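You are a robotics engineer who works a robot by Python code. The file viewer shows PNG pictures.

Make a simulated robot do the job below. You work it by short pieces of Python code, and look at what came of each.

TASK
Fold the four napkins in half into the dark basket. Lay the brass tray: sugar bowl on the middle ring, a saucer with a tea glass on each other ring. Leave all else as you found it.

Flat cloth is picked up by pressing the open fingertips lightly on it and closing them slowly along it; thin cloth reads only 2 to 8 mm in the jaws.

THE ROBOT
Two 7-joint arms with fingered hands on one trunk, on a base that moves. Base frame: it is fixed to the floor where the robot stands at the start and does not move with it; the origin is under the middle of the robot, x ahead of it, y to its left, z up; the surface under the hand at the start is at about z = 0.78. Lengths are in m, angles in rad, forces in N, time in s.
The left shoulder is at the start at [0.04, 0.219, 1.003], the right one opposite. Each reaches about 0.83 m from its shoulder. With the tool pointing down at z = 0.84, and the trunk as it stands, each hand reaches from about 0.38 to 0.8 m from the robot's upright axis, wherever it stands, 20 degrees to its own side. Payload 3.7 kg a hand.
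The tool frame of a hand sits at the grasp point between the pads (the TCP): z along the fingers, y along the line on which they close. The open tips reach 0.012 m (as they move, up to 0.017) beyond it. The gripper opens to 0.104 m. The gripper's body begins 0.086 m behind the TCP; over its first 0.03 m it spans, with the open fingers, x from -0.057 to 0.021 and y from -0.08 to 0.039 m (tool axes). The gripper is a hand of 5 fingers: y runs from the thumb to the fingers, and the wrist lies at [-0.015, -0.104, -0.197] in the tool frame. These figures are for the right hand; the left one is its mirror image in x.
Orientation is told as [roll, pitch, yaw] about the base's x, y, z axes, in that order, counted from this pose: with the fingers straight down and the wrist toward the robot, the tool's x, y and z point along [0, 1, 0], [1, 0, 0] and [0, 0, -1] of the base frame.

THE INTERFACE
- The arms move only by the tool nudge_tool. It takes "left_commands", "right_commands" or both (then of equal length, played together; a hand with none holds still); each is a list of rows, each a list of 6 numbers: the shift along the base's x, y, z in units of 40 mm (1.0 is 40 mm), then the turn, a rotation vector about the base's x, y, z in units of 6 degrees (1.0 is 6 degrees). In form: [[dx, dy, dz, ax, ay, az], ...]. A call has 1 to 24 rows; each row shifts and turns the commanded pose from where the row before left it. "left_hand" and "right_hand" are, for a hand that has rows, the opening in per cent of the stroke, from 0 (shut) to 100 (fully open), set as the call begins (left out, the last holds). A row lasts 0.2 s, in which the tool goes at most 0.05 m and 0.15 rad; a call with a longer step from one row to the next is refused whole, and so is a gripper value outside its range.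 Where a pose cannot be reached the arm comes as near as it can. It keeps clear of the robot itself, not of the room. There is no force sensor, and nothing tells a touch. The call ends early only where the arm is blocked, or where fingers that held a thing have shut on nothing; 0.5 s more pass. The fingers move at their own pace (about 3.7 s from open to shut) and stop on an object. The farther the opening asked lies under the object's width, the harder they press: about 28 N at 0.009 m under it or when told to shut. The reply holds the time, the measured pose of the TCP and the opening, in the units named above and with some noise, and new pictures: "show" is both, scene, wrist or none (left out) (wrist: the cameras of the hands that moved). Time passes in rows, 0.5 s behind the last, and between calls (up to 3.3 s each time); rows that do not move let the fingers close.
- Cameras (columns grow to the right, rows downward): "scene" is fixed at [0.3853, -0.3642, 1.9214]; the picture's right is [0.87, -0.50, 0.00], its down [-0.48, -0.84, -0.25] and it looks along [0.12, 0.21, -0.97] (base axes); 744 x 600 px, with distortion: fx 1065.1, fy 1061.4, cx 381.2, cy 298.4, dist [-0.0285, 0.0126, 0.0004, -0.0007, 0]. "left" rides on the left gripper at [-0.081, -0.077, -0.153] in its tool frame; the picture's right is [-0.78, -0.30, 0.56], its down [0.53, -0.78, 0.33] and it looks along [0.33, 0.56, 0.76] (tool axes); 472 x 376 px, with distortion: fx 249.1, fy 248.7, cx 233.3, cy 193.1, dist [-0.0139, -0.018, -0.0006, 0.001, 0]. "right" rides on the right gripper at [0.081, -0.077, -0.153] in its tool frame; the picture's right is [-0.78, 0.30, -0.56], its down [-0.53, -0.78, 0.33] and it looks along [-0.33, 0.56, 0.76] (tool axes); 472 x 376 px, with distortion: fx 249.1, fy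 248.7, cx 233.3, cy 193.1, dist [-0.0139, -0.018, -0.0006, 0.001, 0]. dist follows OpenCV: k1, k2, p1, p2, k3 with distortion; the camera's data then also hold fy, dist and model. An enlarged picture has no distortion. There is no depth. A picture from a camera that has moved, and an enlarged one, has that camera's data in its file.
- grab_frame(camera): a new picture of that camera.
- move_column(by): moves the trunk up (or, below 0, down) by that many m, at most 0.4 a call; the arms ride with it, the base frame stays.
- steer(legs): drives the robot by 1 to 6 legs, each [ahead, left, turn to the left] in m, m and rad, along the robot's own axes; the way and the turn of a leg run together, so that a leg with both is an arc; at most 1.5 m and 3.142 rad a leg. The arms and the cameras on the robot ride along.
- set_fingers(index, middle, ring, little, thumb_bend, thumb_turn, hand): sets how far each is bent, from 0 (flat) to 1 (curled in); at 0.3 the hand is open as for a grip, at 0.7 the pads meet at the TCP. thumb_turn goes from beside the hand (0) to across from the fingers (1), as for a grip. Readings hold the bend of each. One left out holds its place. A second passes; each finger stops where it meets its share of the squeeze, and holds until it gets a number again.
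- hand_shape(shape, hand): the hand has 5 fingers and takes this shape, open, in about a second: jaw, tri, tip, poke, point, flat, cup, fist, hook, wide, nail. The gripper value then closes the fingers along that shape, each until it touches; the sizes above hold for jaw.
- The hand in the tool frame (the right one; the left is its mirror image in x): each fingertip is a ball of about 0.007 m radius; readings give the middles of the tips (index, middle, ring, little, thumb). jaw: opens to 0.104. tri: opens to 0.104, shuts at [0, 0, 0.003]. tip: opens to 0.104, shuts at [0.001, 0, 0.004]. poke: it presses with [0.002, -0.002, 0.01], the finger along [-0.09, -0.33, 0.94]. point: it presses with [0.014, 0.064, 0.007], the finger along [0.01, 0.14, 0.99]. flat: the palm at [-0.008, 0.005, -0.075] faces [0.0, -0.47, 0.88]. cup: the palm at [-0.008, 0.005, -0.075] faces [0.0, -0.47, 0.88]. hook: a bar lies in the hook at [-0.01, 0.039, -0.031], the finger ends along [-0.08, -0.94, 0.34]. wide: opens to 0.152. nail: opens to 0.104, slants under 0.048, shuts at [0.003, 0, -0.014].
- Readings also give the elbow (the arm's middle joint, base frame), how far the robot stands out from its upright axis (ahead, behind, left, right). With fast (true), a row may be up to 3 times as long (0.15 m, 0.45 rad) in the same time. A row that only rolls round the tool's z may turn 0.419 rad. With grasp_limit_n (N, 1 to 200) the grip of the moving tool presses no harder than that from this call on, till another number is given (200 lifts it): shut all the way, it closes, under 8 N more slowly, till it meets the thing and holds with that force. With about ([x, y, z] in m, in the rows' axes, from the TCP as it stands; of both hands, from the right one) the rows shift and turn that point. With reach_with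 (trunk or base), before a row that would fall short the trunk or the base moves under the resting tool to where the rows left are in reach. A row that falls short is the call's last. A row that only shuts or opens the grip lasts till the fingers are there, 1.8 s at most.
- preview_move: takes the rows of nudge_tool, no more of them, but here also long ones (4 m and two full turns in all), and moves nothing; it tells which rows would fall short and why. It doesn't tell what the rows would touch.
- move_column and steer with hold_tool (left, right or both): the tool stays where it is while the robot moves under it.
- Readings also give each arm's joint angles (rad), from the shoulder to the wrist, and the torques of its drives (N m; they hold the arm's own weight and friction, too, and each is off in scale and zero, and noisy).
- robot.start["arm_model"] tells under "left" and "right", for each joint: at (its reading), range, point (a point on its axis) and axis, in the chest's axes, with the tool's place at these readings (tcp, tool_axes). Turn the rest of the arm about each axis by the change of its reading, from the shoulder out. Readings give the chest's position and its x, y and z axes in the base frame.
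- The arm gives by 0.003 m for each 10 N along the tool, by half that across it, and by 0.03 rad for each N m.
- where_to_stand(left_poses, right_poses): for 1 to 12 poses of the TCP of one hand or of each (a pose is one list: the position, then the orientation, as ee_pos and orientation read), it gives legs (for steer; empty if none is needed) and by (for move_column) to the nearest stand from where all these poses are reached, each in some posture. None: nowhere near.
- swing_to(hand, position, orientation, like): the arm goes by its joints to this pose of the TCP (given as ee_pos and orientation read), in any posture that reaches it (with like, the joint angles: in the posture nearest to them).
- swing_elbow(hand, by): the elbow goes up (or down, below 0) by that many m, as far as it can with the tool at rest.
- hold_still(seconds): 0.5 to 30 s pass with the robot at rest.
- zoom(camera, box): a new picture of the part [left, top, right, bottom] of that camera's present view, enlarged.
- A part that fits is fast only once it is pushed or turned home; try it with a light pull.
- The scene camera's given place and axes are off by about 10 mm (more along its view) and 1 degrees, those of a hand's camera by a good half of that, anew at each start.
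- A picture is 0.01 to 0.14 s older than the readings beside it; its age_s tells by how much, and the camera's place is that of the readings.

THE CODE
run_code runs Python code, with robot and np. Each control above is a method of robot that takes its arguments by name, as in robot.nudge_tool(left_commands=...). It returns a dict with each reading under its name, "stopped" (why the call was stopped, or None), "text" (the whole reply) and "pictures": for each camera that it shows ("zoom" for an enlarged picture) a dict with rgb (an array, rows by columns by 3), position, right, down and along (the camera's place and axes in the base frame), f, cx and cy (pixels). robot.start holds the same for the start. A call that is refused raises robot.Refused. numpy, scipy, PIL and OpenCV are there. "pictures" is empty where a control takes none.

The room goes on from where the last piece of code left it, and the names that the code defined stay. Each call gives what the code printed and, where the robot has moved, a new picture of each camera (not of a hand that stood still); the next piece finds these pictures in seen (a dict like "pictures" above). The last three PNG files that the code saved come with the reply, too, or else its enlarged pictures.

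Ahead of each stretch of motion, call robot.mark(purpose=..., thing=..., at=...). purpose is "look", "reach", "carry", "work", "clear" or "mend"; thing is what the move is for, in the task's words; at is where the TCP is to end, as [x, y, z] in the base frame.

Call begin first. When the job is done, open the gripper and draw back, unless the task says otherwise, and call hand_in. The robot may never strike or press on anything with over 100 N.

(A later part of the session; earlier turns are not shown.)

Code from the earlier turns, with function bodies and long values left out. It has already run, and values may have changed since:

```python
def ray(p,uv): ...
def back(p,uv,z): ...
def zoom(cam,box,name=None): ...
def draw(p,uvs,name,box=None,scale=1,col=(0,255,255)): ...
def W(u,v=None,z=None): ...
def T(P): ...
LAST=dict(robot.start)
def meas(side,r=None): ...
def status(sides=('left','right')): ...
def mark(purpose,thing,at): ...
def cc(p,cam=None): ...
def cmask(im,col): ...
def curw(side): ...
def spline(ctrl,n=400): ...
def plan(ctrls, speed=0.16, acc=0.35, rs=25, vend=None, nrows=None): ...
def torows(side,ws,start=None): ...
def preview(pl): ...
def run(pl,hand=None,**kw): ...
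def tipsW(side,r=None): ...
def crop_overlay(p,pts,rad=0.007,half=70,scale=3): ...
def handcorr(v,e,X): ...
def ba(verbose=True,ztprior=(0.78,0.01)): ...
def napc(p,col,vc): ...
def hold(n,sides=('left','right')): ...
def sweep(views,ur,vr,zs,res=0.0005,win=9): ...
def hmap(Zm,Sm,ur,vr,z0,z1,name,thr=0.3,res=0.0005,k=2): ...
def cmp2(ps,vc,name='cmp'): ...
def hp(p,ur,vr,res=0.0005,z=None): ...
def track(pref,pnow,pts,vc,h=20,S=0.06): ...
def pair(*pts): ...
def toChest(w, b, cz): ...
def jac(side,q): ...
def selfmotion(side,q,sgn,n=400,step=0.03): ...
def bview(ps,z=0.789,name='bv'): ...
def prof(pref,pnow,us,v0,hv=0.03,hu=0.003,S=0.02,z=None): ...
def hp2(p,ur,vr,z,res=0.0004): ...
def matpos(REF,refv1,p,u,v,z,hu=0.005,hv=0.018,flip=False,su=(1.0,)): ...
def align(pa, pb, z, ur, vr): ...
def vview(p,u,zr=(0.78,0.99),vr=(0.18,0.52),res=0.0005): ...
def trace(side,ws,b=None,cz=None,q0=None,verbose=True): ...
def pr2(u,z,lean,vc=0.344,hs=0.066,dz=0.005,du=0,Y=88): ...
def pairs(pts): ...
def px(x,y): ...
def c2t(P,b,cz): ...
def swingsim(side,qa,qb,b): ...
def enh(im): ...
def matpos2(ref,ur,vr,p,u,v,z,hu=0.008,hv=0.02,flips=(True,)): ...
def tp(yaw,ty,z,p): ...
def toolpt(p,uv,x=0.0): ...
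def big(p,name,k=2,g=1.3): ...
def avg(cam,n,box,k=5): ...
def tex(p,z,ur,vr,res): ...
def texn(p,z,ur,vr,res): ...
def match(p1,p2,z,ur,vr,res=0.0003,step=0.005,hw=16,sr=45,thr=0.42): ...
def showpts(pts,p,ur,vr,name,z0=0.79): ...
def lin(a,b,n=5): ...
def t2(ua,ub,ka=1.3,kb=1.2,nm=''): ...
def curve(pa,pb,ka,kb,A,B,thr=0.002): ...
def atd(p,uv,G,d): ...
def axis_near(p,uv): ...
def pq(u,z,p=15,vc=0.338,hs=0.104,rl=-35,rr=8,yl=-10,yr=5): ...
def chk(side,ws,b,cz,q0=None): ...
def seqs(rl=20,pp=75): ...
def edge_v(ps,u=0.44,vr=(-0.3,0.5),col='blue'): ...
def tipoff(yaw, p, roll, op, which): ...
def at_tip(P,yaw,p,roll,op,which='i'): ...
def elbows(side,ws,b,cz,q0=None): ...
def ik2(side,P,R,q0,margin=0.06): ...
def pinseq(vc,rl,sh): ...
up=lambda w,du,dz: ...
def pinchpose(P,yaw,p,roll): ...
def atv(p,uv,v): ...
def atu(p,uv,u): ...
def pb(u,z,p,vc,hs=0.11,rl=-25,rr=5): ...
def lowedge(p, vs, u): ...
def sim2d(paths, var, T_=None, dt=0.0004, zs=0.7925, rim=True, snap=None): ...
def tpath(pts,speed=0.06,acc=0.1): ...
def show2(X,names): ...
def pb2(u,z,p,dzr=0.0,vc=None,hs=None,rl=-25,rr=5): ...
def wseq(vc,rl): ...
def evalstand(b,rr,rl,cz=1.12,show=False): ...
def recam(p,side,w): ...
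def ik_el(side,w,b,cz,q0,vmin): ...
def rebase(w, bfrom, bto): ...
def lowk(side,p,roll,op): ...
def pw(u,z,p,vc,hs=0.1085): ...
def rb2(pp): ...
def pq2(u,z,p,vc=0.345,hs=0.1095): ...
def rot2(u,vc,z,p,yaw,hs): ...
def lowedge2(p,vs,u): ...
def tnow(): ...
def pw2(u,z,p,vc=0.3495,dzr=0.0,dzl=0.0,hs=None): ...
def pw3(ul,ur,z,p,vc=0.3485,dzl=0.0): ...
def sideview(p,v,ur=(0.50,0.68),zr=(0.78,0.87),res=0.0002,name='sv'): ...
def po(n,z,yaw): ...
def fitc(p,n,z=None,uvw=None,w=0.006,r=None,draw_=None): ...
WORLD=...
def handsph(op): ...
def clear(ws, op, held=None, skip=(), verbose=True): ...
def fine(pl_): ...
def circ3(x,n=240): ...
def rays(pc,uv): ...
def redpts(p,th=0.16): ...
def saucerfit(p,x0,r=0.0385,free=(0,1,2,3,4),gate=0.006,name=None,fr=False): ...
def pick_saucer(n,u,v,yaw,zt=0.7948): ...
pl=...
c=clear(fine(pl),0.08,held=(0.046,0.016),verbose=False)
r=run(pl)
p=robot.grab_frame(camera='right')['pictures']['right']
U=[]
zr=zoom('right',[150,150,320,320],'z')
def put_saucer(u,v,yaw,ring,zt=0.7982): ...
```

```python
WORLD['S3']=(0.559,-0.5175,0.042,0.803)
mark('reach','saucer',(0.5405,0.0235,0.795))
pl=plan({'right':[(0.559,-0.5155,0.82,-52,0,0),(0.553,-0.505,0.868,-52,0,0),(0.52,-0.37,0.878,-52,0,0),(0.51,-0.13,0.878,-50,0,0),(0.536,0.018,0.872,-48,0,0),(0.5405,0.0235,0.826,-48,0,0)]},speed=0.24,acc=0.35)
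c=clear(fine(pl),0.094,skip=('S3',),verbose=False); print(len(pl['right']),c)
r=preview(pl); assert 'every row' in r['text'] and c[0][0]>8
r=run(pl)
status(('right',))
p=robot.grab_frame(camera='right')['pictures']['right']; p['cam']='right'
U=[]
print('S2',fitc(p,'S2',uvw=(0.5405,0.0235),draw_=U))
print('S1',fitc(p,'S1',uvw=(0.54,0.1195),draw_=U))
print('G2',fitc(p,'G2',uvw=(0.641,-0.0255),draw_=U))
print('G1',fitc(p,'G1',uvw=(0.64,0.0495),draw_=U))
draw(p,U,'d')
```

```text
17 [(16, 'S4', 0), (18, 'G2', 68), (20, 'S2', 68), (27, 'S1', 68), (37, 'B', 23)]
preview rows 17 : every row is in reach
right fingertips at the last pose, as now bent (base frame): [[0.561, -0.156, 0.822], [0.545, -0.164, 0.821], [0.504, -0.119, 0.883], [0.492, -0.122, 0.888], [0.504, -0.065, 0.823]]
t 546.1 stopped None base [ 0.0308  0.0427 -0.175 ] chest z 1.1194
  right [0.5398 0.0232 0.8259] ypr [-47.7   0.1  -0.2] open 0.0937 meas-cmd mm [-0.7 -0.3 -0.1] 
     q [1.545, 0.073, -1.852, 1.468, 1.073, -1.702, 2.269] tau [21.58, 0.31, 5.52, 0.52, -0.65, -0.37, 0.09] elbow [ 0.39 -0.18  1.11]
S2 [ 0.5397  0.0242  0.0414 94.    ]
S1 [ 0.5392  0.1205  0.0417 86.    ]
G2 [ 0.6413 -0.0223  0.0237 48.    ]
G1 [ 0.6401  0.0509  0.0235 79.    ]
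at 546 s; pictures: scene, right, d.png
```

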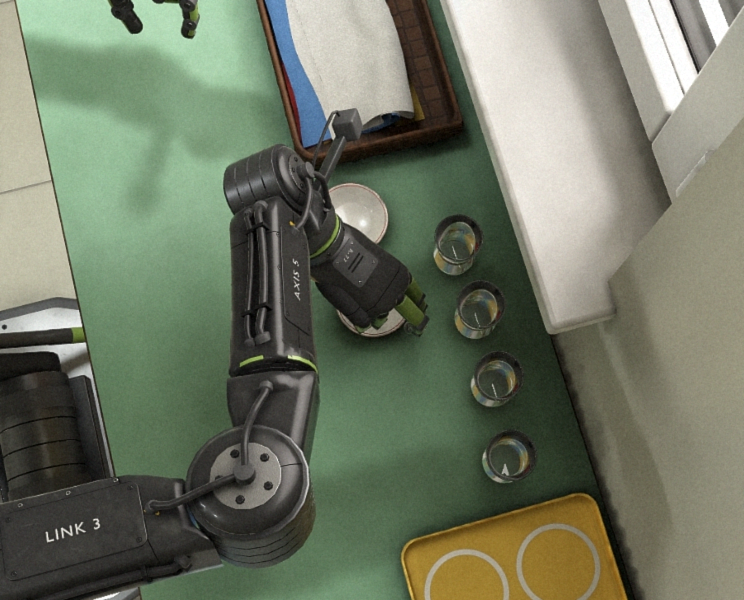

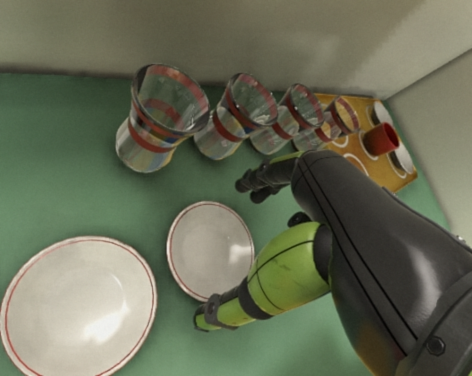

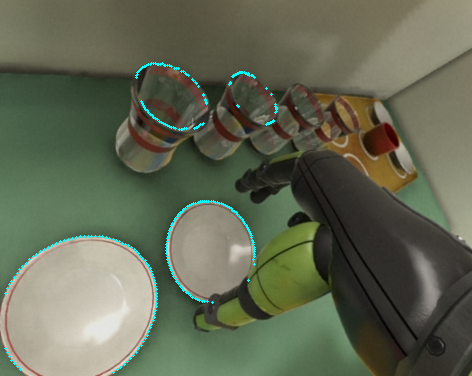

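```python
WORLD['S1']=(0.5392,0.1205,0.042,0.7985); WORLD['G2']=(0.6413,-0.024,0.025,0.861); WORLD['G1']=(0.640,0.0505,0.025,0.861)
pick_saucer('S2',0.5397,0.0243,-48,zt=0.7944)
```

```text
[(15, 'S1', 24), (17, 'G2', 0), (43, 'G1', 24), (61, 'G3', 0), (91, 'sill', 0)]
before closing [ 0.5402  0.0241  0.0414 80.    ]
None
t 549.7 stopped None base [ 0.0308  0.0426 -0.175 ] chest z 1.1194
  right [0.5393 0.0239 0.7944] ypr [-47.8   0.1  -0.2] open 0.0715 meas-cmd mm [-0.4 -0.4  0. ] 
     q [1.484, 0.059, -1.88, 1.429, 1.026, -1.667, 2.283] tau [21.78, -0.38, 5.41, 0.35, -0.58, -0.35, 0.08] elbow [ 0.39 -0.18  1.09]
[[0.0087, 0.0446, 0.0042], [-0.0085, 0.0394, 0.003], [-0.0231, -0.0071, -0.0631], [-0.0353, -0.0083, -0.0681], [0.0001, -0.0425, 0.0031]]
held (array([0.5407, 0.0225, 0.7993, 0.0579, 0.0719, 0.0394]), 1016, 0.31)
at 550 s; pictures: scene, right, z.png
```

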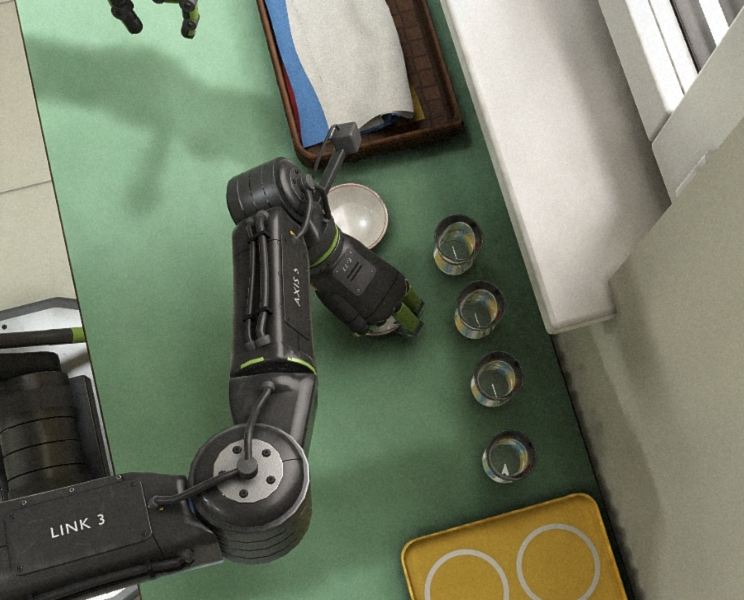

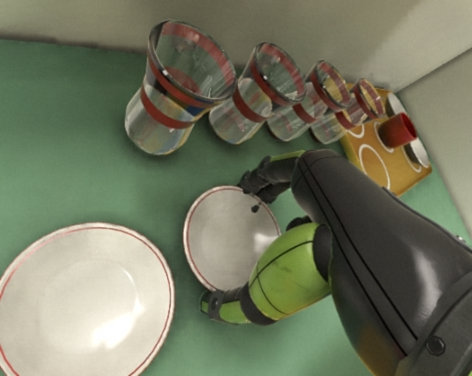

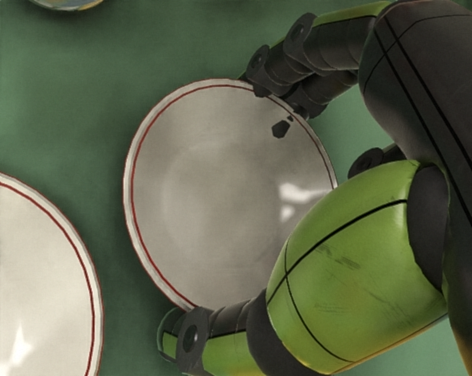

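```python
WORLD.pop('S2')
mark('carry','saucer',(0.656,-0.301,0.80))
pl=plan({'right':[(0.5395,0.024,0.812,-48,0,0),(0.528,0.005,0.842,-48,0,0),(0.512,-0.12,0.85,-50,0,0),(0.515,-0.285,0.85,-52,0,0),(0.645,-0.302,0.85,-52,0,0),(0.656,-0.301,0.824,-52,0,0)]},speed=0.17,acc=0.28)
c=clear(fine(pl),0.08,held=(0.046,0.016),verbose=False); print(len(pl['right']),c)
r=preview(pl); assert 'every row' in r['text'] and c[0][0]>7
r=run(pl)
status(('right',))
print(LAST['right_fingertips'])
p=robot.grab_frame(camera='right')['pictures']['right']; p['cam']='right'
U=[]
print('R1',fitc(p,'R1',z=0.785,uvw=(0.656,-0.3025),w=0.004,draw_=U))
print('R2',fitc(p,'R2',z=0.785,uvw=(0.5562,-0.3028),w=0.004,draw_=U))
draw(p,U,'d')
zr=zoom('right',[150,150,320,320],'z'); zr['cam']='right'
print('held',saucerfit(zr,(0.657,-0.302,0.828,0.06,0.06),r=0.0394))
```

```text
17 [(8, 'held-S1', 0), (16, 'S1', 0), (18, 'wall', 68), (23, 'G2', 0), (33, 'G4', 68)]
preview rows 17 : every row is in reach
right fingertips at the last pose, as now bent (base frame): [[0.585, -0.494, 0.82], [0.567, -0.496, 0.821], [0.534, -0.459, 0.887], [0.523, -0.463, 0.893], [0.542, -0.417, 0.821]]
t 553.6 stopped None base [ 0.0308  0.0426 -0.175 ] chest z 1.1209
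  right [ 0.6555 -0.3016  0.8244] ypr [-52.   -0.   -0.1] open 0.0713 meas-cmd mm [-0.5 -0.6  0.4] 
     q [1.58, 0.661, -1.934, 1.25, 1.011, -1.244, 1.702] tau [22.09, -0.05, 5.23, -0.76, -0.87, 0.04, 0.13] elbow [ 0.33 -0.36  1.12]
[[0.0087, 0.0446, 0.0042], [-0.0085, 0.0397, 0.0045], [-0.0247, -0.0047, -0.0646], [-0.0362, -0.0043, -0.0712], [0.0001, -0.0425, 0.0031]]
R1 [ 0.6549 -0.3013  0.0439 58.    ]
R2 [ 0.5561 -0.3018  0.0435 44.    ]
held (array([ 0.6571, -0.3033,  0.8282,  0.0554,  0.0673,  0.0394]), 711, 0.24)
at 554 s; pictures: scene, right, d.png, z.png
```

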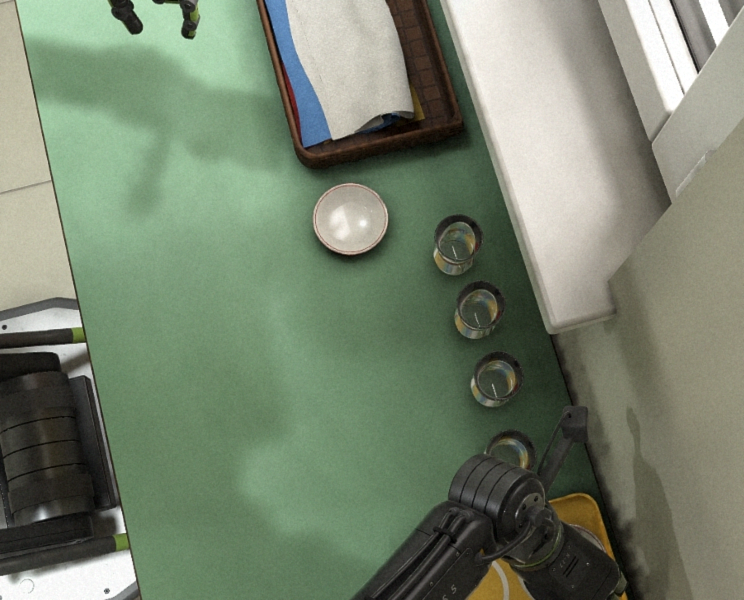

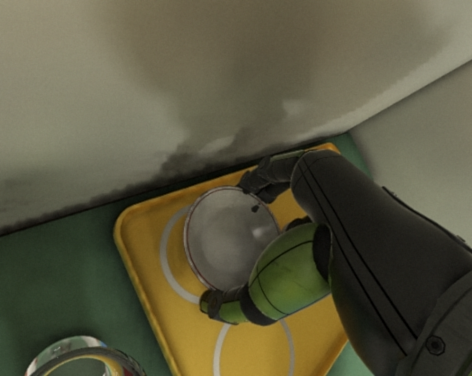

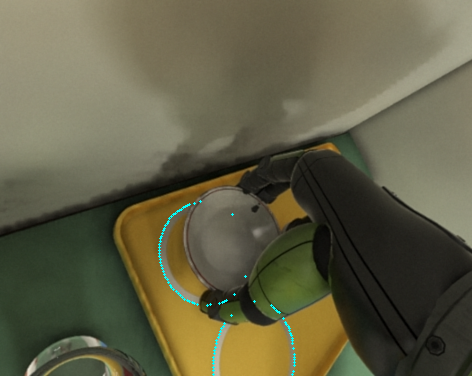

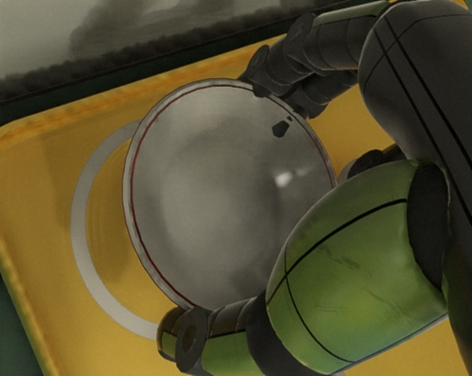

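```python
put_saucer(0.6545,-0.2994,-52,(0.6553,-0.3017))
```

```text
[(15, 'wall', 0), (27, 'G4', 24), (41, 'B', 24), (63, 'sill', 0), (95, 'G3', 24)]
t 555.1 stopped None base [ 0.0308  0.0426 -0.175 ] chest z 1.1209
  right [ 0.654  -0.2998  0.7986] ypr [-52.  -0.   0.] open 0.0713 meas-cmd mm [-0.5 -0.4  0.4] 
     q [1.527, 0.646, -1.934, 1.223, 0.981, -1.211, 1.73] tau [21.8, -0.47, 5.28, -1.02, -0.83, -0.04, 0.1] elbow [ 0.34 -0.36  1.1 ]
down (array([ 0.6557, -0.3014,  0.8025,  0.0567,  0.0649,  0.0394]), 682, 0.24)
[[0.0084, 0.0513, 0.005], [-0.0082, 0.0528, 0.0043], [-0.0252, -0.008, -0.0552], [-0.0365, -0.0095, -0.0619], [-0.0004, -0.0539, 0.0032]]
free (array([ 0.6531, -0.299 ,  0.7999,  0.    ,  0.    ,  0.0394]), 690, 0.24)
at 557 s; pictures: scene, right, z.png
```

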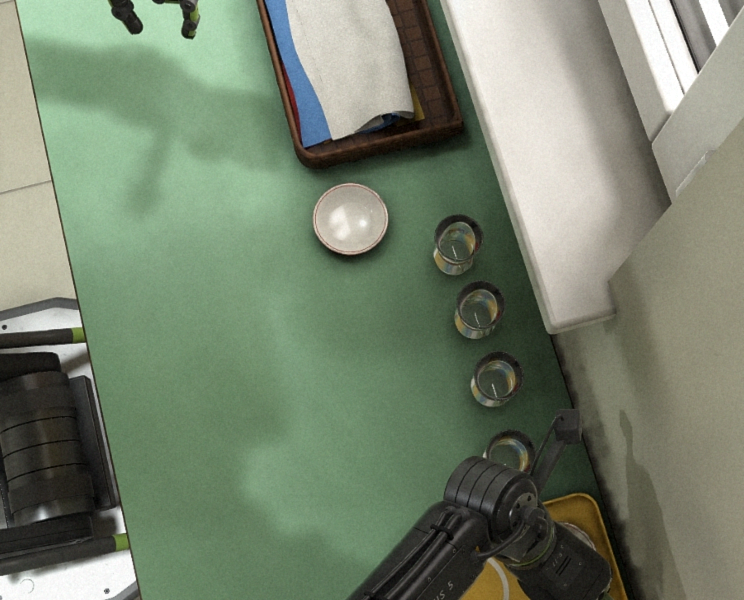

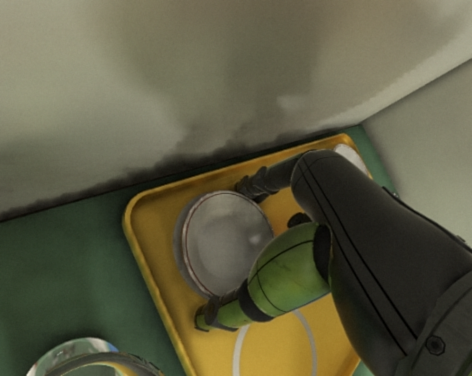

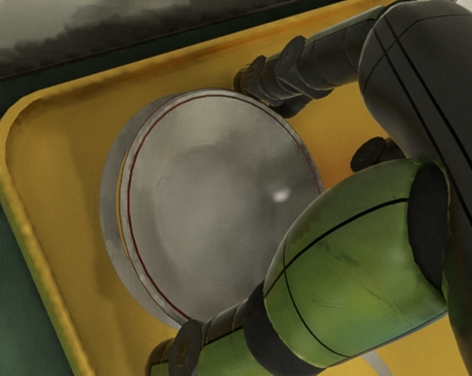

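```python
WORLD['S2']=(0.6535,-0.2995,0.042,0.803)
mark('reach','saucer',(0.5392,0.1205,0.795))
pl=plan({'right':[(0.654,-0.2995,0.82,-52,0,0),(0.645,-0.30,0.865,-52,0,0),(0.52,-0.28,0.875,-50,0,0),(0.50,-0.06,0.872,-45,0,0),(0.534,0.115,0.868,-40,0,0),(0.5392,0.1205,0.826,-40,0,0)]},speed=0.24,acc=0.35)
c=clear(fine(pl),0.094,skip=('S2',),verbose=False); print(len(pl['right']),c)
r=preview(pl); assert 'every row' in r['text'] and c[0][0]>8
r=run(pl)
status(('right','left'))
p=robot.grab_frame(camera='right')['pictures']['right']; p['cam']='right'
U=[]
print('S1',fitc(p,'S1',uvw=(0.5392,0.1205),draw_=U))
print('G1',fitc(p,'G1',uvw=(0.64,0.0495),draw_=U))
draw(p,U,'d')
```

```text
16 [(16, 'wall', 0), (20, 'S1', 64), (25, 'G1', 58), (27, 'G4', 0), (41, 'B', 0)]
preview rows 16 : every row is in reach
right fingertips at the last pose, as now bent (base frame): [[0.588, -0.056, 0.821], [0.575, -0.067, 0.822], [0.527, -0.027, 0.882], [0.517, -0.032, 0.888], [0.52, 0.025, 0.823]]
t 560.2 stopped None base [ 0.0308  0.0426 -0.175 ] chest z 1.1189
  right [0.5387 0.1205 0.8261] ypr [-40.1   0.1  -0.3] open 0.0937 meas-cmd mm [-0.5  0.   0.1] 
     q [1.403, -0.169, -1.677, 1.204, 0.883, -1.765, 2.068] tau [21.73, -0.98, 5.13, 1.35, -0.76, -0.27, 0.12] elbow [ 0.38 -0.11  1.07]
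  left [0.3993 0.3038 0.9696] ypr [-24.9  10.1 -24.9] open 0.0411 meas-cmd mm [-0.7  0.4 -0.6] 
     q [0.468, 1.803, -0.588, 2.218, 2.229, -0.543, -0.162] tau [6.0, 9.21, 5.38, -0.73, 0.55, 0.55, 0.03] elbow [0.06 0.57 1.18]
S1 [ 0.5395  0.121   0.0415 95.    ]
G1 [ 0.6379  0.0566  0.0241 50.    ]
at 560 s; pictures: scene, right, d.png
```

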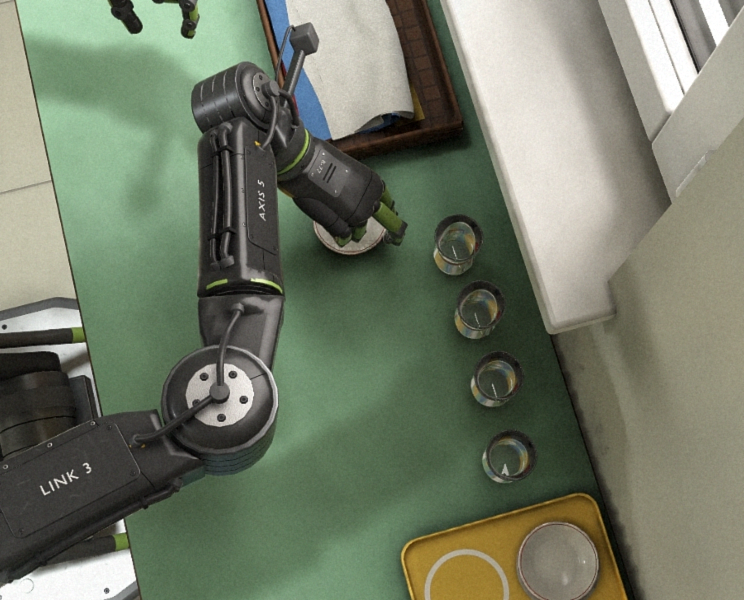

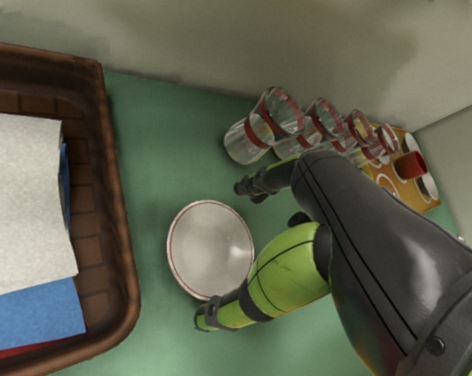

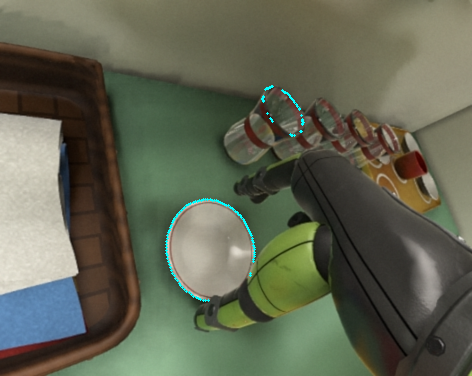

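```python
e=[np.round(T(np.ravel(back(cc(p),uv,0.817))),4) for uv in [(139,290),(132,230),(135,325),(120,347)]]
print(e)
assert min(x[1] for x in e)>0.178
pick_saucer('S1',0.5398,0.1210,-40,zt=0.7944)
```

```text
[array([0.5255, 0.1908, 0.817 ]), array([0.562 , 0.1884, 0.817 ]), array([0.5075, 0.1964, 0.817 ]), array([0.4995, 0.2061, 0.817 ])]
[(25, 'G1', 24), (80, 'G2', 0), (108, 'sill', 0), (123, 'wall', 24), (148, 'G3', 0)]
before closing [ 0.5397  0.1207  0.0414 78.    ]
None
t 563.9 stopped None base [ 0.0308  0.0426 -0.175 ] chest z 1.1203
  right [0.5392 0.1207 0.7943] ypr [-40.1   0.1  -0.2] open 0.0713 meas-cmd mm [-0.6 -0.3 -0.1] 
     q [1.314, -0.178, -1.67, 1.155, 0.789, -1.735, 2.056] tau [20.95, -2.05, 4.83, 1.33, -0.75, -0.21, 0.1] elbow [ 0.37 -0.1   1.04]
[[0.009, 0.0444, 0.0038], [-0.0095, 0.0397, 0.0029], [-0.0238, -0.0079, -0.0616], [-0.0359, -0.0082, -0.0687], [0.0004, -0.0428, 0.0026]]
held (array([0.5403, 0.1193, 0.7988, 0.0353, 0.0642, 0.0394]), 958, 0.29)
at 564 s; pictures: scene, right, z.png
```

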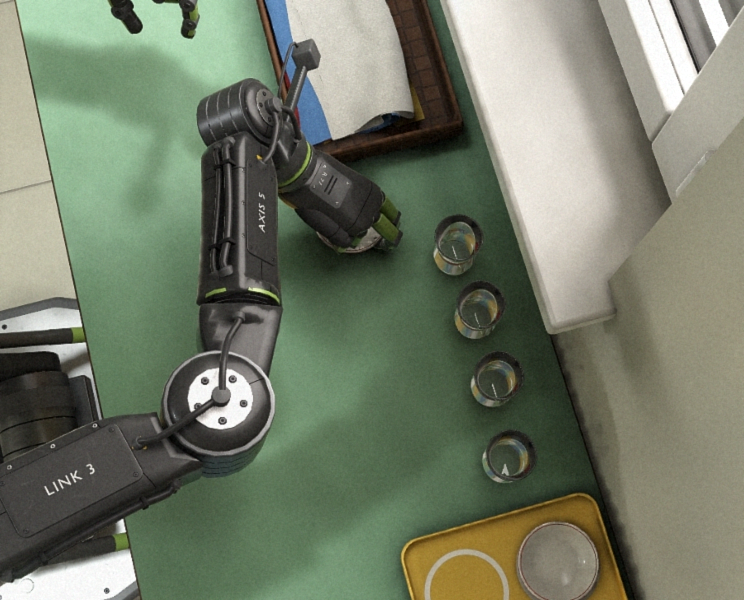

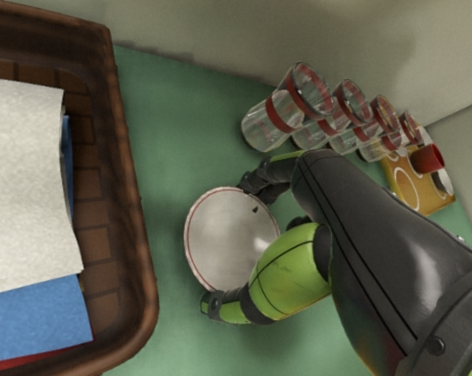

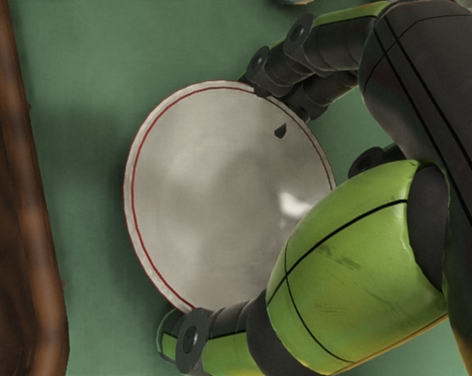

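```python
WORLD.pop('S1')
mark('carry','saucer',(0.556,-0.302,0.80))
pl=plan({'right':[(0.5395,0.120,0.812,-40,0,0),(0.525,0.10,0.842,-41,0,0),(0.505,-0.05,0.85,-46,0,0),(0.515,-0.24,0.85,-52,0,0),(0.553,-0.299,0.848,-52,0,0),(0.556,-0.301,0.824,-52,0,0)]},speed=0.18,acc=0.28)
c=clear(fine(pl),0.08,held=(0.046,0.016),verbose=False); print(len(pl['right']),c)
r=preview(pl); assert 'every row' in r['text'] and c[0][0]>7
r=run(pl)
status(('right',))
print(LAST['right_fingertips'])
p=robot.grab_frame(camera='right')['pictures']['right']; p['cam']='right'
U=[]
print('R2',fitc(p,'R2',z=0.785,uvw=(0.5562,-0.3022),w=0.003,draw_=U))
print('S2',fitc(p,'S2',z=0.802,uvw=(0.654,-0.300),w=0.004,draw_=U))
print('G4',fitc(p,'G4',uvw=(0.6263,-0.181),w=0.004,draw_=U))
draw(p,U,'d')
zr=zoom('right',[150,150,320,320],'z'); zr['cam']='right'
print('held',saucerfit(zr,(0.557,-0.302,0.828,0.06,0.06),r=0.0394))
```

```text
17 [(11, 'held-S2', 68), (25, 'S2', 68), (30, 'B', 68), (30, 'G1', 10), (38, 'G4', 41)]
preview rows 17 : every row is in reach
right fingertips at the last pose, as now bent (base frame): [[0.488, -0.468, 0.82], [0.469, -0.47, 0.821], [0.437, -0.434, 0.886], [0.425, -0.438, 0.892], [0.444, -0.391, 0.821]]
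t 568.1 stopped None base [ 0.0308  0.0426 -0.175 ] chest z 1.1186
  right [ 0.5554 -0.3014  0.8239] ypr [-51.7   0.2  -0.1] open 0.0695 meas-cmd mm [-0.6 -0.4 -0.1] 
     q [1.534, 0.932, -1.84, 1.756, 0.846, -1.442, 1.878] tau [18.64, 0.15, 6.41, 0.65, -0.76, -0.14, 0.11] elbow [ 0.27 -0.42  1.11]
[[0.009, 0.0444, 0.0038], [-0.0095, 0.0393, 0.0035], [-0.0257, -0.0039, -0.0661], [-0.037, -0.0051, -0.07], [0.0004, -0.0428, 0.0026]]
R2 [ 0.5543 -0.3028  0.0448 59.    ]
S2 [  0.6527  -0.2975   0.0414 118.    ]
G4 [ 0.6279 -0.181   0.0255 28.    ]
held (array([ 0.556 , -0.2995,  0.8359,  0.1331,  0.0809,  0.0394]), 853, 0.29)
at 568 s; pictures: scene, right, d.png, z.png
```

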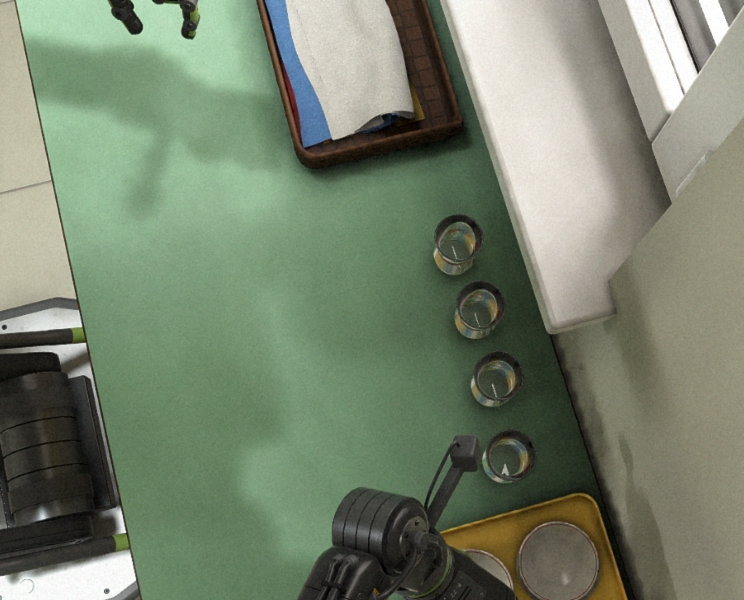

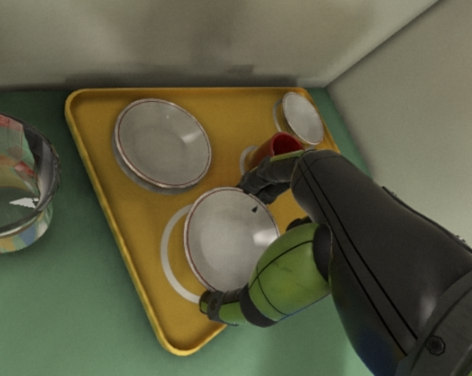

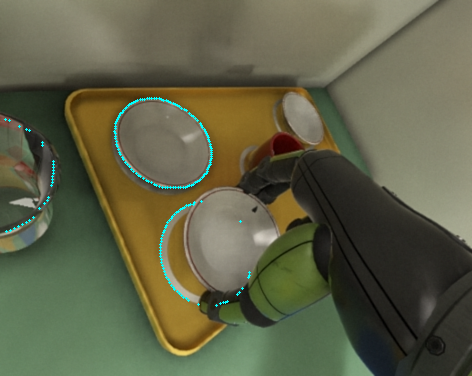

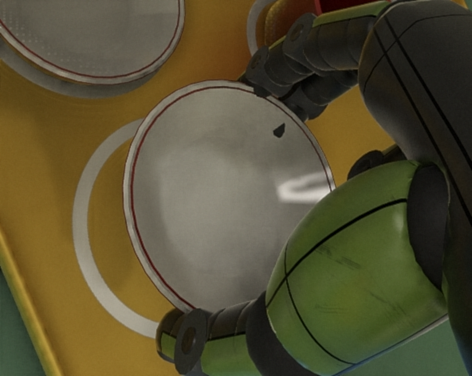

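```python
WORLD['S2']=(0.653,-0.298,0.042,0.803)
put_saucer(0.5567,-0.3015,-52,(0.556,-0.3022),zt=0.7978)
```

```text
[(18, 'S2', 24), (20, 'B', 24), (78, 'G4', 24), (104, 'sill', 0), (105, 'G3', 24)]
t 569.6 stopped None base [ 0.0308  0.0426 -0.175 ] chest z 1.1186
  right [ 0.556  -0.3016  0.798 ] ypr [-51.9   0.2  -0.1] open 0.0695 meas-cmd mm [-0.7 -0.1  0.2] 
     q [1.478, 0.915, -1.847, 1.723, 0.808, -1.403, 1.906] tau [18.25, -0.13, 5.55, 0.59, -0.84, -0.13, 0.12] elbow [ 0.28 -0.42  1.09]
down (array([ 0.5566, -0.2992,  0.8112,  0.1466,  0.0822,  0.0394]), 853, 0.29)
[[0.0089, 0.0518, 0.0041], [-0.0088, 0.053, 0.0037], [-0.0251, -0.0072, -0.0567], [-0.0364, -0.0084, -0.0632], [0.0, -0.0537, 0.0033]]
free (array([ 0.5572, -0.3025,  0.7999,  0.    ,  0.    ,  0.0394]), 829, 0.26)
at 571 s; pictures: scene, right, z.png
```

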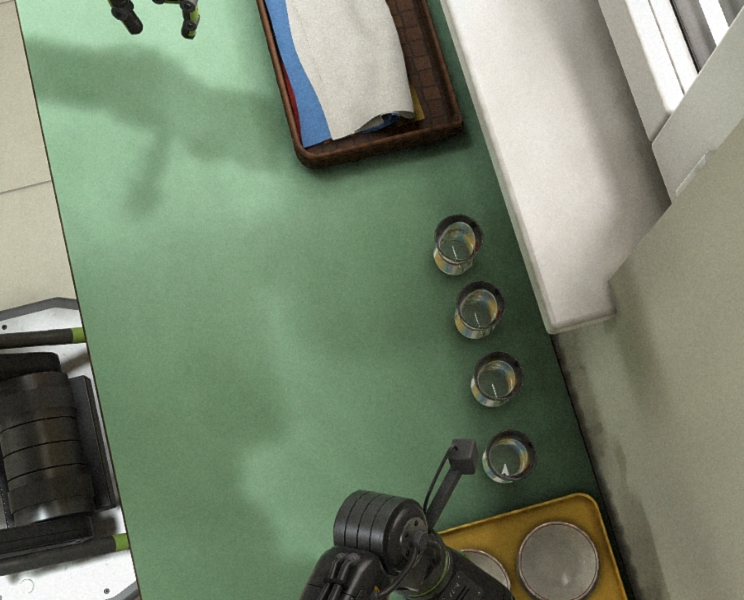

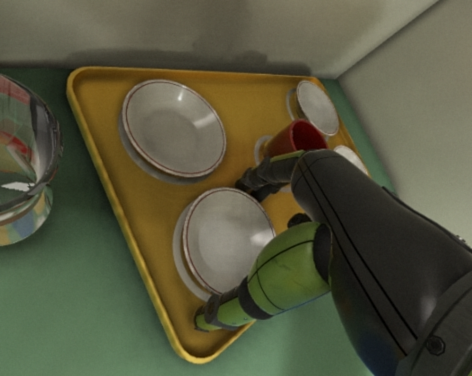

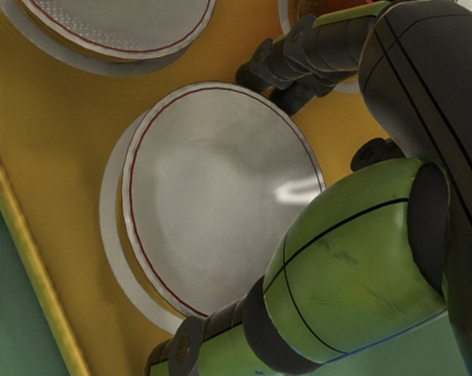

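```python
WORLD['S1']=(0.557,-0.3025,0.042,0.803)
mark('reach','tea glass',(0.6265,-0.181,0.838))
pl=plan({'right':[(0.5567,-0.302,0.825,-52,0,0),(0.56,-0.295,0.895,-48,0,0),(0.615,-0.20,0.905,-32,0,0),(0.6265,-0.181,0.882,-30,0,0)]},speed=0.16,acc=0.3)
c=clear(fine(pl),0.094,skip=('S1',),verbose=False); print(len(pl['right']),c)
r=preview(pl); assert 'every row' in r['text'] and c[0][0]>8
r=run(pl)
status(('right',))
p=robot.grab_frame(camera='right')['pictures']['right']; p['cam']='right'
U=[]
print('G4',fitc(p,'G4',uvw=(0.6265,-0.181),w=0.005,draw_=U))
print('G3',fitc(p,'G3',uvw=(0.638,-0.101),w=0.005,draw_=U))
draw(p,U,'d')
zr=zoom('right',[110,150,330,326],'z'); zr['cam']='right'
zl=zoom('left',[290,50,380,122],'zl'); zl['cam']='left'
```

```text
10 [(18, 'S2', 0), (20, 'B', 3), (27, 'G4', 40), (32, 'wall', 40), (41, 'sill', 40)]
preview rows 10 : every row is in reach
right fingertips at the last pose, as now bent (base frame): [[0.604, -0.363, 0.878], [0.592, -0.376, 0.878], [0.538, -0.345, 0.939], [0.529, -0.353, 0.945], [0.522, -0.295, 0.879]]
t 573.9 stopped None base [ 0.0308  0.0426 -0.175 ] chest z 1.1189
  right [ 0.6256 -0.1808  0.8823] ypr [-29.9  -0.   -0.3] open 0.0924 meas-cmd mm [-0.9  0.2  0.3] 
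     q [1.609, 0.658, -1.752, 1.578, 0.944, -1.367, 1.557] tau [21.4, 0.04, 6.42, 0.58, -0.78, 0.11, 0.07] elbow [ 0.33 -0.36  1.13]
G4 [ 0.626  -0.1738  0.0233 44.    ]
G3 [ 0.6384 -0.1027  0.0249 83.    ]
at 574 s; pictures: scene, right, d.png, z.png, zl.png
```

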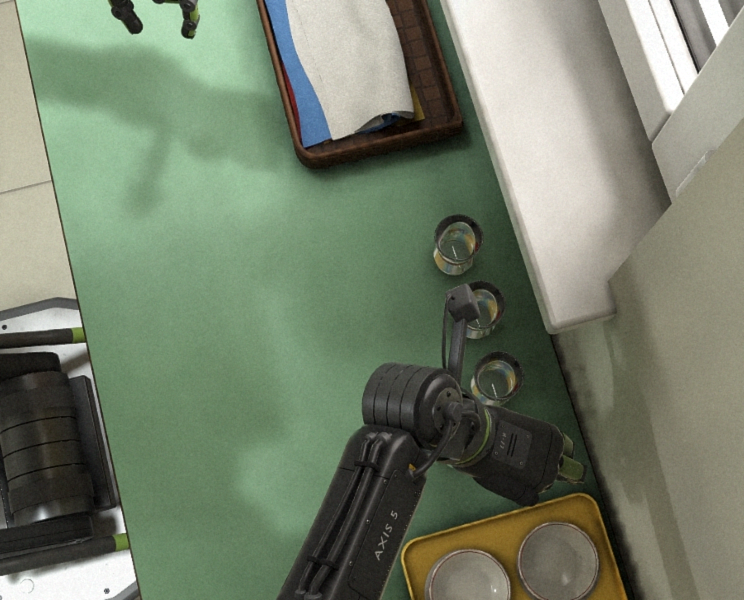

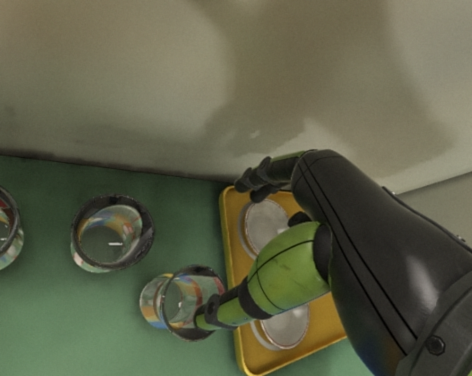

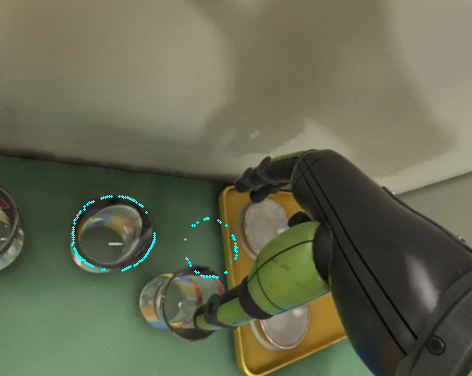

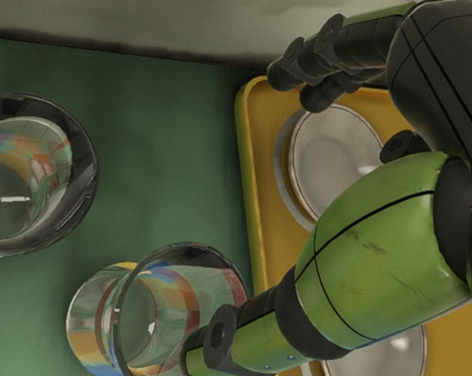

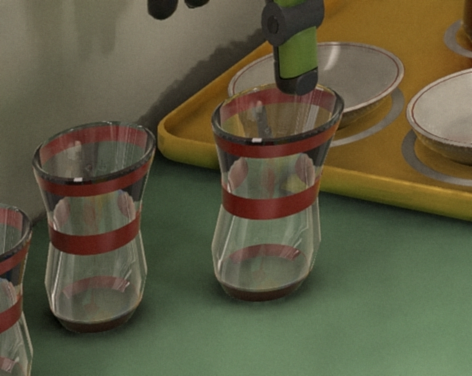

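```python
g=T(np.ravel(back(cc(p),(193,303),0.860))); print(g)
U=[]
print('G4',fitc(p,'G4',uvw=(g[0],g[1]),w=0.005,draw_=U))
print('G3',fitc(p,'G3',uvw=(0.638,-0.102),w=0.004,draw_=U))
print('S2',fitc(p,'S2',z=0.802,uvw=(0.653,-0.298),w=0.004,draw_=U))
draw(p,U,'d')
zr=zoom('right',[120,250,260,362],'z'); zr['cam']='right'
print([np.round(T(t),4) for t in tipsW('right')])
zl2=zoom('left',[250,30,460,197],'zl'); zl2['cam']='left'
```

```text
[ 0.5866 -0.1546  0.86  ]
G4 [ 0.5884 -0.1566  0.0251 60.    ]
G3 [ 0.6384 -0.1027  0.0249 82.    ]
S2 [ 0.6524 -0.2972  0.0419 46.    ]
[array([ 0.6762, -0.2   ,  0.8777]), array([ 0.6671, -0.2149,  0.8786]), array([ 0.6075, -0.1987,  0.9392]), array([ 0.6003, -0.2079,  0.9436]), array([ 0.579 , -0.1541,  0.879 ])]
at 574 s; pictures: d.png, z.png, zl.png
```

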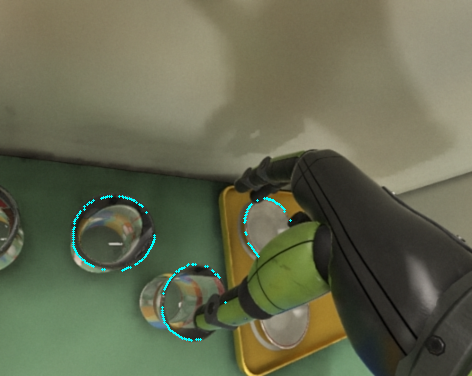

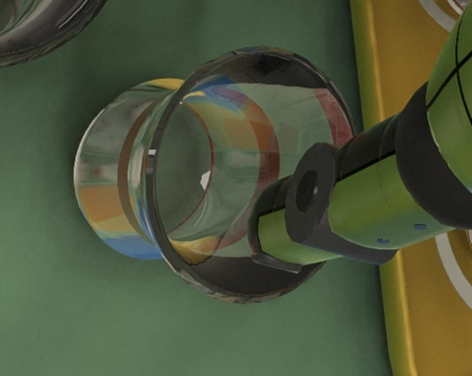

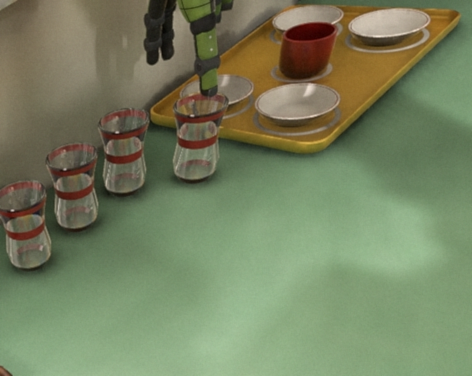

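```python
print('left cam G4',fitc(zl,'G4',uvw=(0.589,-0.161),w=0.005), 'G3',fitc(zl,'G3',uvw=(0.639,-0.107),w=0.005))
WORLD['G4']=(0.5884,-0.1566,0.025,0.861); WORLD['G3']=(0.6384,-0.1027,0.025,0.861)
mark('reach','tea glass',(0.5884,-0.1566,0.838))
pl=plan({'right':[(0.615,-0.174,0.887,-30,0,0),(0.590,-0.158,0.887,-30,0,0),(0.5884,-0.1566,0.878,-30,0,0)]},speed=0.08,acc=0.2)
c=clear(fine(pl),0.08,verbose=False); print(len(pl['right']),c)
assert c[0][0]>6
r=run(pl,hand=74)
status(('right',))
p=robot.grab_frame(camera='right')['pictures']['right']; p['cam']='right'
U=[]
print('G4',fitc(p,'G4',uvw=(0.5884,-0.1566),w=0.005,draw_=U))
draw(p,U,'d')
zr=zoom('right',[110,150,330,326],'z'); zr['cam']='right'
zl=zoom('left',[290,50,380,122],'zl'); zl['cam']='left'
```

```text
left cam G4 [ 0.5858 -0.1569  0.0257 61.    ] G3 [ 0.6391 -0.1071  0.0253 52.    ]
6 [(11, 'G4', 0), (37, 'wall', 0), (39, 'G3', 24), (41, 'sill', 0), (80, 'S2', 0)]
t 575.4 stopped None base [ 0.0308  0.0426 -0.175 ] chest z 1.1191
  right [ 0.5874 -0.157   0.8776] ypr [-29.9  -0.   -0.3] open 0.0759 meas-cmd mm [-1.  -0.4 -0.4] 
     q [1.62, 0.667, -1.778, 1.742, 0.927, -1.442, 1.695] tau [20.35, -0.78, 6.18, 0.31, -0.84, 0.0, 0.13] elbow [ 0.33 -0.36  1.13]
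G4 [ 0.5875 -0.157   0.0255 69.    ]
at 575 s; pictures: scene, right, d.png, z.png, zl.png
```

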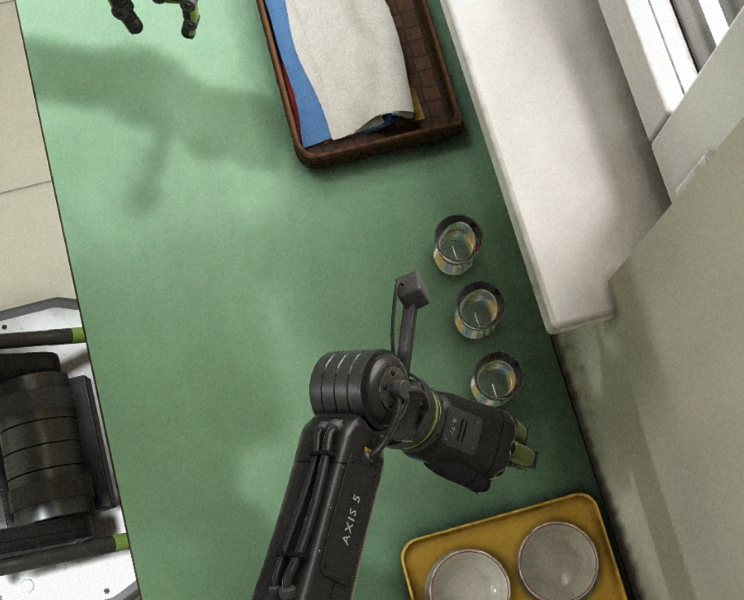

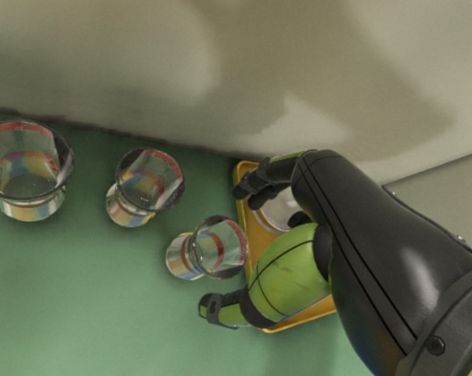

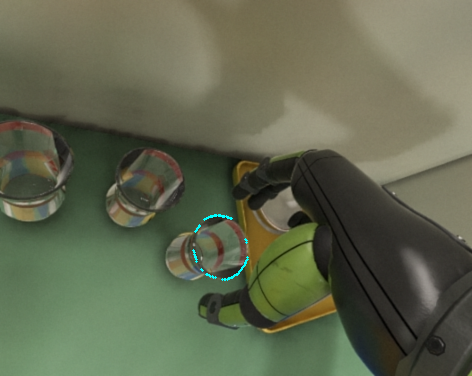

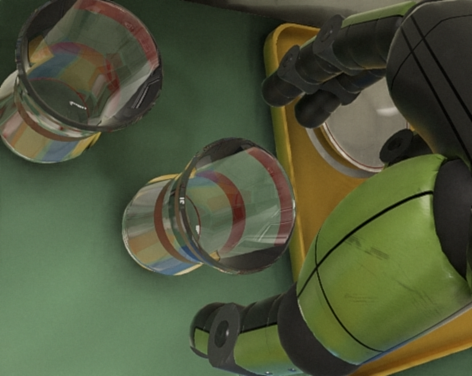

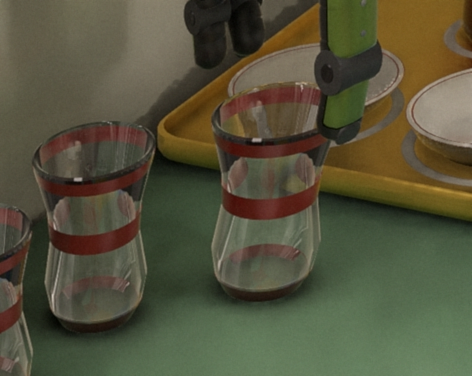

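```python
Pm,Rm=meas('right')[:2] if isinstance(meas('right'),tuple) else (None,None)
print(Pm,Rm)
pc=cc(p); o=np.array(pc['position'])
def totool_plane(uv,x):
    d=np.ravel(ray(pc,uv)); ot=Rm.T@(o-Pm); dt=Rm.T@d
    return ot+dt*(x-ot[0])/dt[0]
k=220/472
print('now  ',np.round(totool_plane((110+224*k,150+331*k),0.011),4),LAST['right_fingertips'][4])
print('bowl ',np.round(totool_plane((217.5,290.5),0.011),4),'tip y -0.031')
k=170/472
print('sauc ',np.round(totool_plane((150+195*k,150+337*k),0.011),4),'tip y -0.0428')
print('open ',np.round(totool_plane((150+186*k,150+346*k),0.011),4),'tip y -0.0537')
zlc=cc(zl)
for name,uv in [('band top',(265,198)),('band bot',(265,219)),('rim',(265,138)),('base',(262,301))]:
    d=np.ravel(ray(zlc,uv)); ol=np.array(zlc['position']); c=W(0.5858,-0.1569,0)
    for rr in (0.0185,0.025):
        # first hit with cylinder
        a=d[:2]@d[:2]; b=2*d[:2]@(ol[:2]-c[:2]); cq=(ol[:2]-c[:2])@(ol[:2]-c[:2])-rr*rr
        t=(-b-np.sqrt(b*b-4*a*cq))/(2*a); print(name,rr,round(ol[2]+t*d[2],4),end=' | ')
    print()
```

```text
[ 0.5291 -0.2995  0.8776] [[ 0.7004  0.7137 -0.0035]
 [ 0.7137 -0.7004 -0.0036]
 [-0.005   0.     -1.    ]]
now   [ 0.011  -0.0494 -0.0227] [0.0, -0.0462, 0.0028]
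bowl  [ 0.011  -0.0416 -0.0208] tip y -0.031
sauc  [ 0.011  -0.0294 -0.016 ] tip y -0.0428
open  [ 0.011  -0.0314 -0.0134] tip y -0.0537
band top 0.0185 0.8338 | band top 0.025 0.8372 | 
band bot 0.0185 0.8242 | band bot 0.025 0.8278 | 
rim 0.0185 0.8597 | rim 0.025 0.8629 | 
base 0.0185 0.7845 | base 0.025 0.7885 |
at 575 s; pictures: none, as the robot has not moved
```

```python
def pick_glass(n,u,v,yaw,zt=0.837,close=True):
    mark('reach','tea glass',(u,v,zt))
    pl=plan({'right':[(u,v,0.858,yaw,0,0),(u,v,zt,yaw,0,0)]},speed=0.06,acc=0.14)
    c=clear(fine(pl),0.076,skip=(n,),verbose=False); print(c)
    assert c[0][0]>5
    r=run(pl,hand=70); assert r['stopped'] is None, r['stopped']
    p=robot.grab_frame(camera='right')['pictures']['right']; p['cam']='right'
    U=[]; f=fitc(p,n,uvw=(u,v),w=0.004,draw_=U); print('before closing',f, 'tcp',np.round(T(LAST['right_ee_pos']),4)); draw(p,U,'d')
    if not close or np.hypot(f[0]-u,f[1]-v)>0.004: print('NOT CLOSED'); return
    r=run(hold(3,('right',)),hand=0,grasp_limit_n=8); print(r['stopped'])
    status(('right',)); print(LAST['right_fingertips'])
    zr=zoom('right',[140,160,320,304],'z'); zr['cam']='right'
    print('held',fitc(zr,n,uvw=(u,v),w=0.004))
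pick_glass('G4',0.5882,-0.1567,-30)
zl=zoom('left',[290,50,380,122],'zl'); zl['cam']='left'
```

```text
[(36, 'G3', 24), (70, 'sill', 0), (72, 'S2', 24), (76, 'wall', 0), (88, 'S1', 24)]
before closing [ 0.5895 -0.1562  0.023  52.    ] tcp [ 0.5878 -0.157   0.8373]
None
t 579.8 stopped None base [ 0.0308  0.0427 -0.175 ] chest z 1.1191
  right [ 0.5876 -0.1568  0.8375] ypr [-29.9  -0.   -0.3] open 0.0319 meas-cmd mm [-0.6 -0.1  0.5] 
     q [1.539, 0.653, -1.799, 1.712, 0.852, -1.393, 1.731] tau [20.9, -0.32, 6.13, 0.36, -0.79, -0.02, 0.1] elbow [ 0.33 -0.36  1.11]
[[0.0089, 0.0203, 0.0044], [-0.0086, 0.0192, 0.0042], [-0.025, -0.0069, -0.0628], [-0.0359, -0.0071, -0.0685], [-0.0003, -0.0311, 0.0029]]
held [ 0.5888 -0.1529  0.0237 46.    ]
at 580 s; pictures: scene, right, d.png, z.png, zl.png
```

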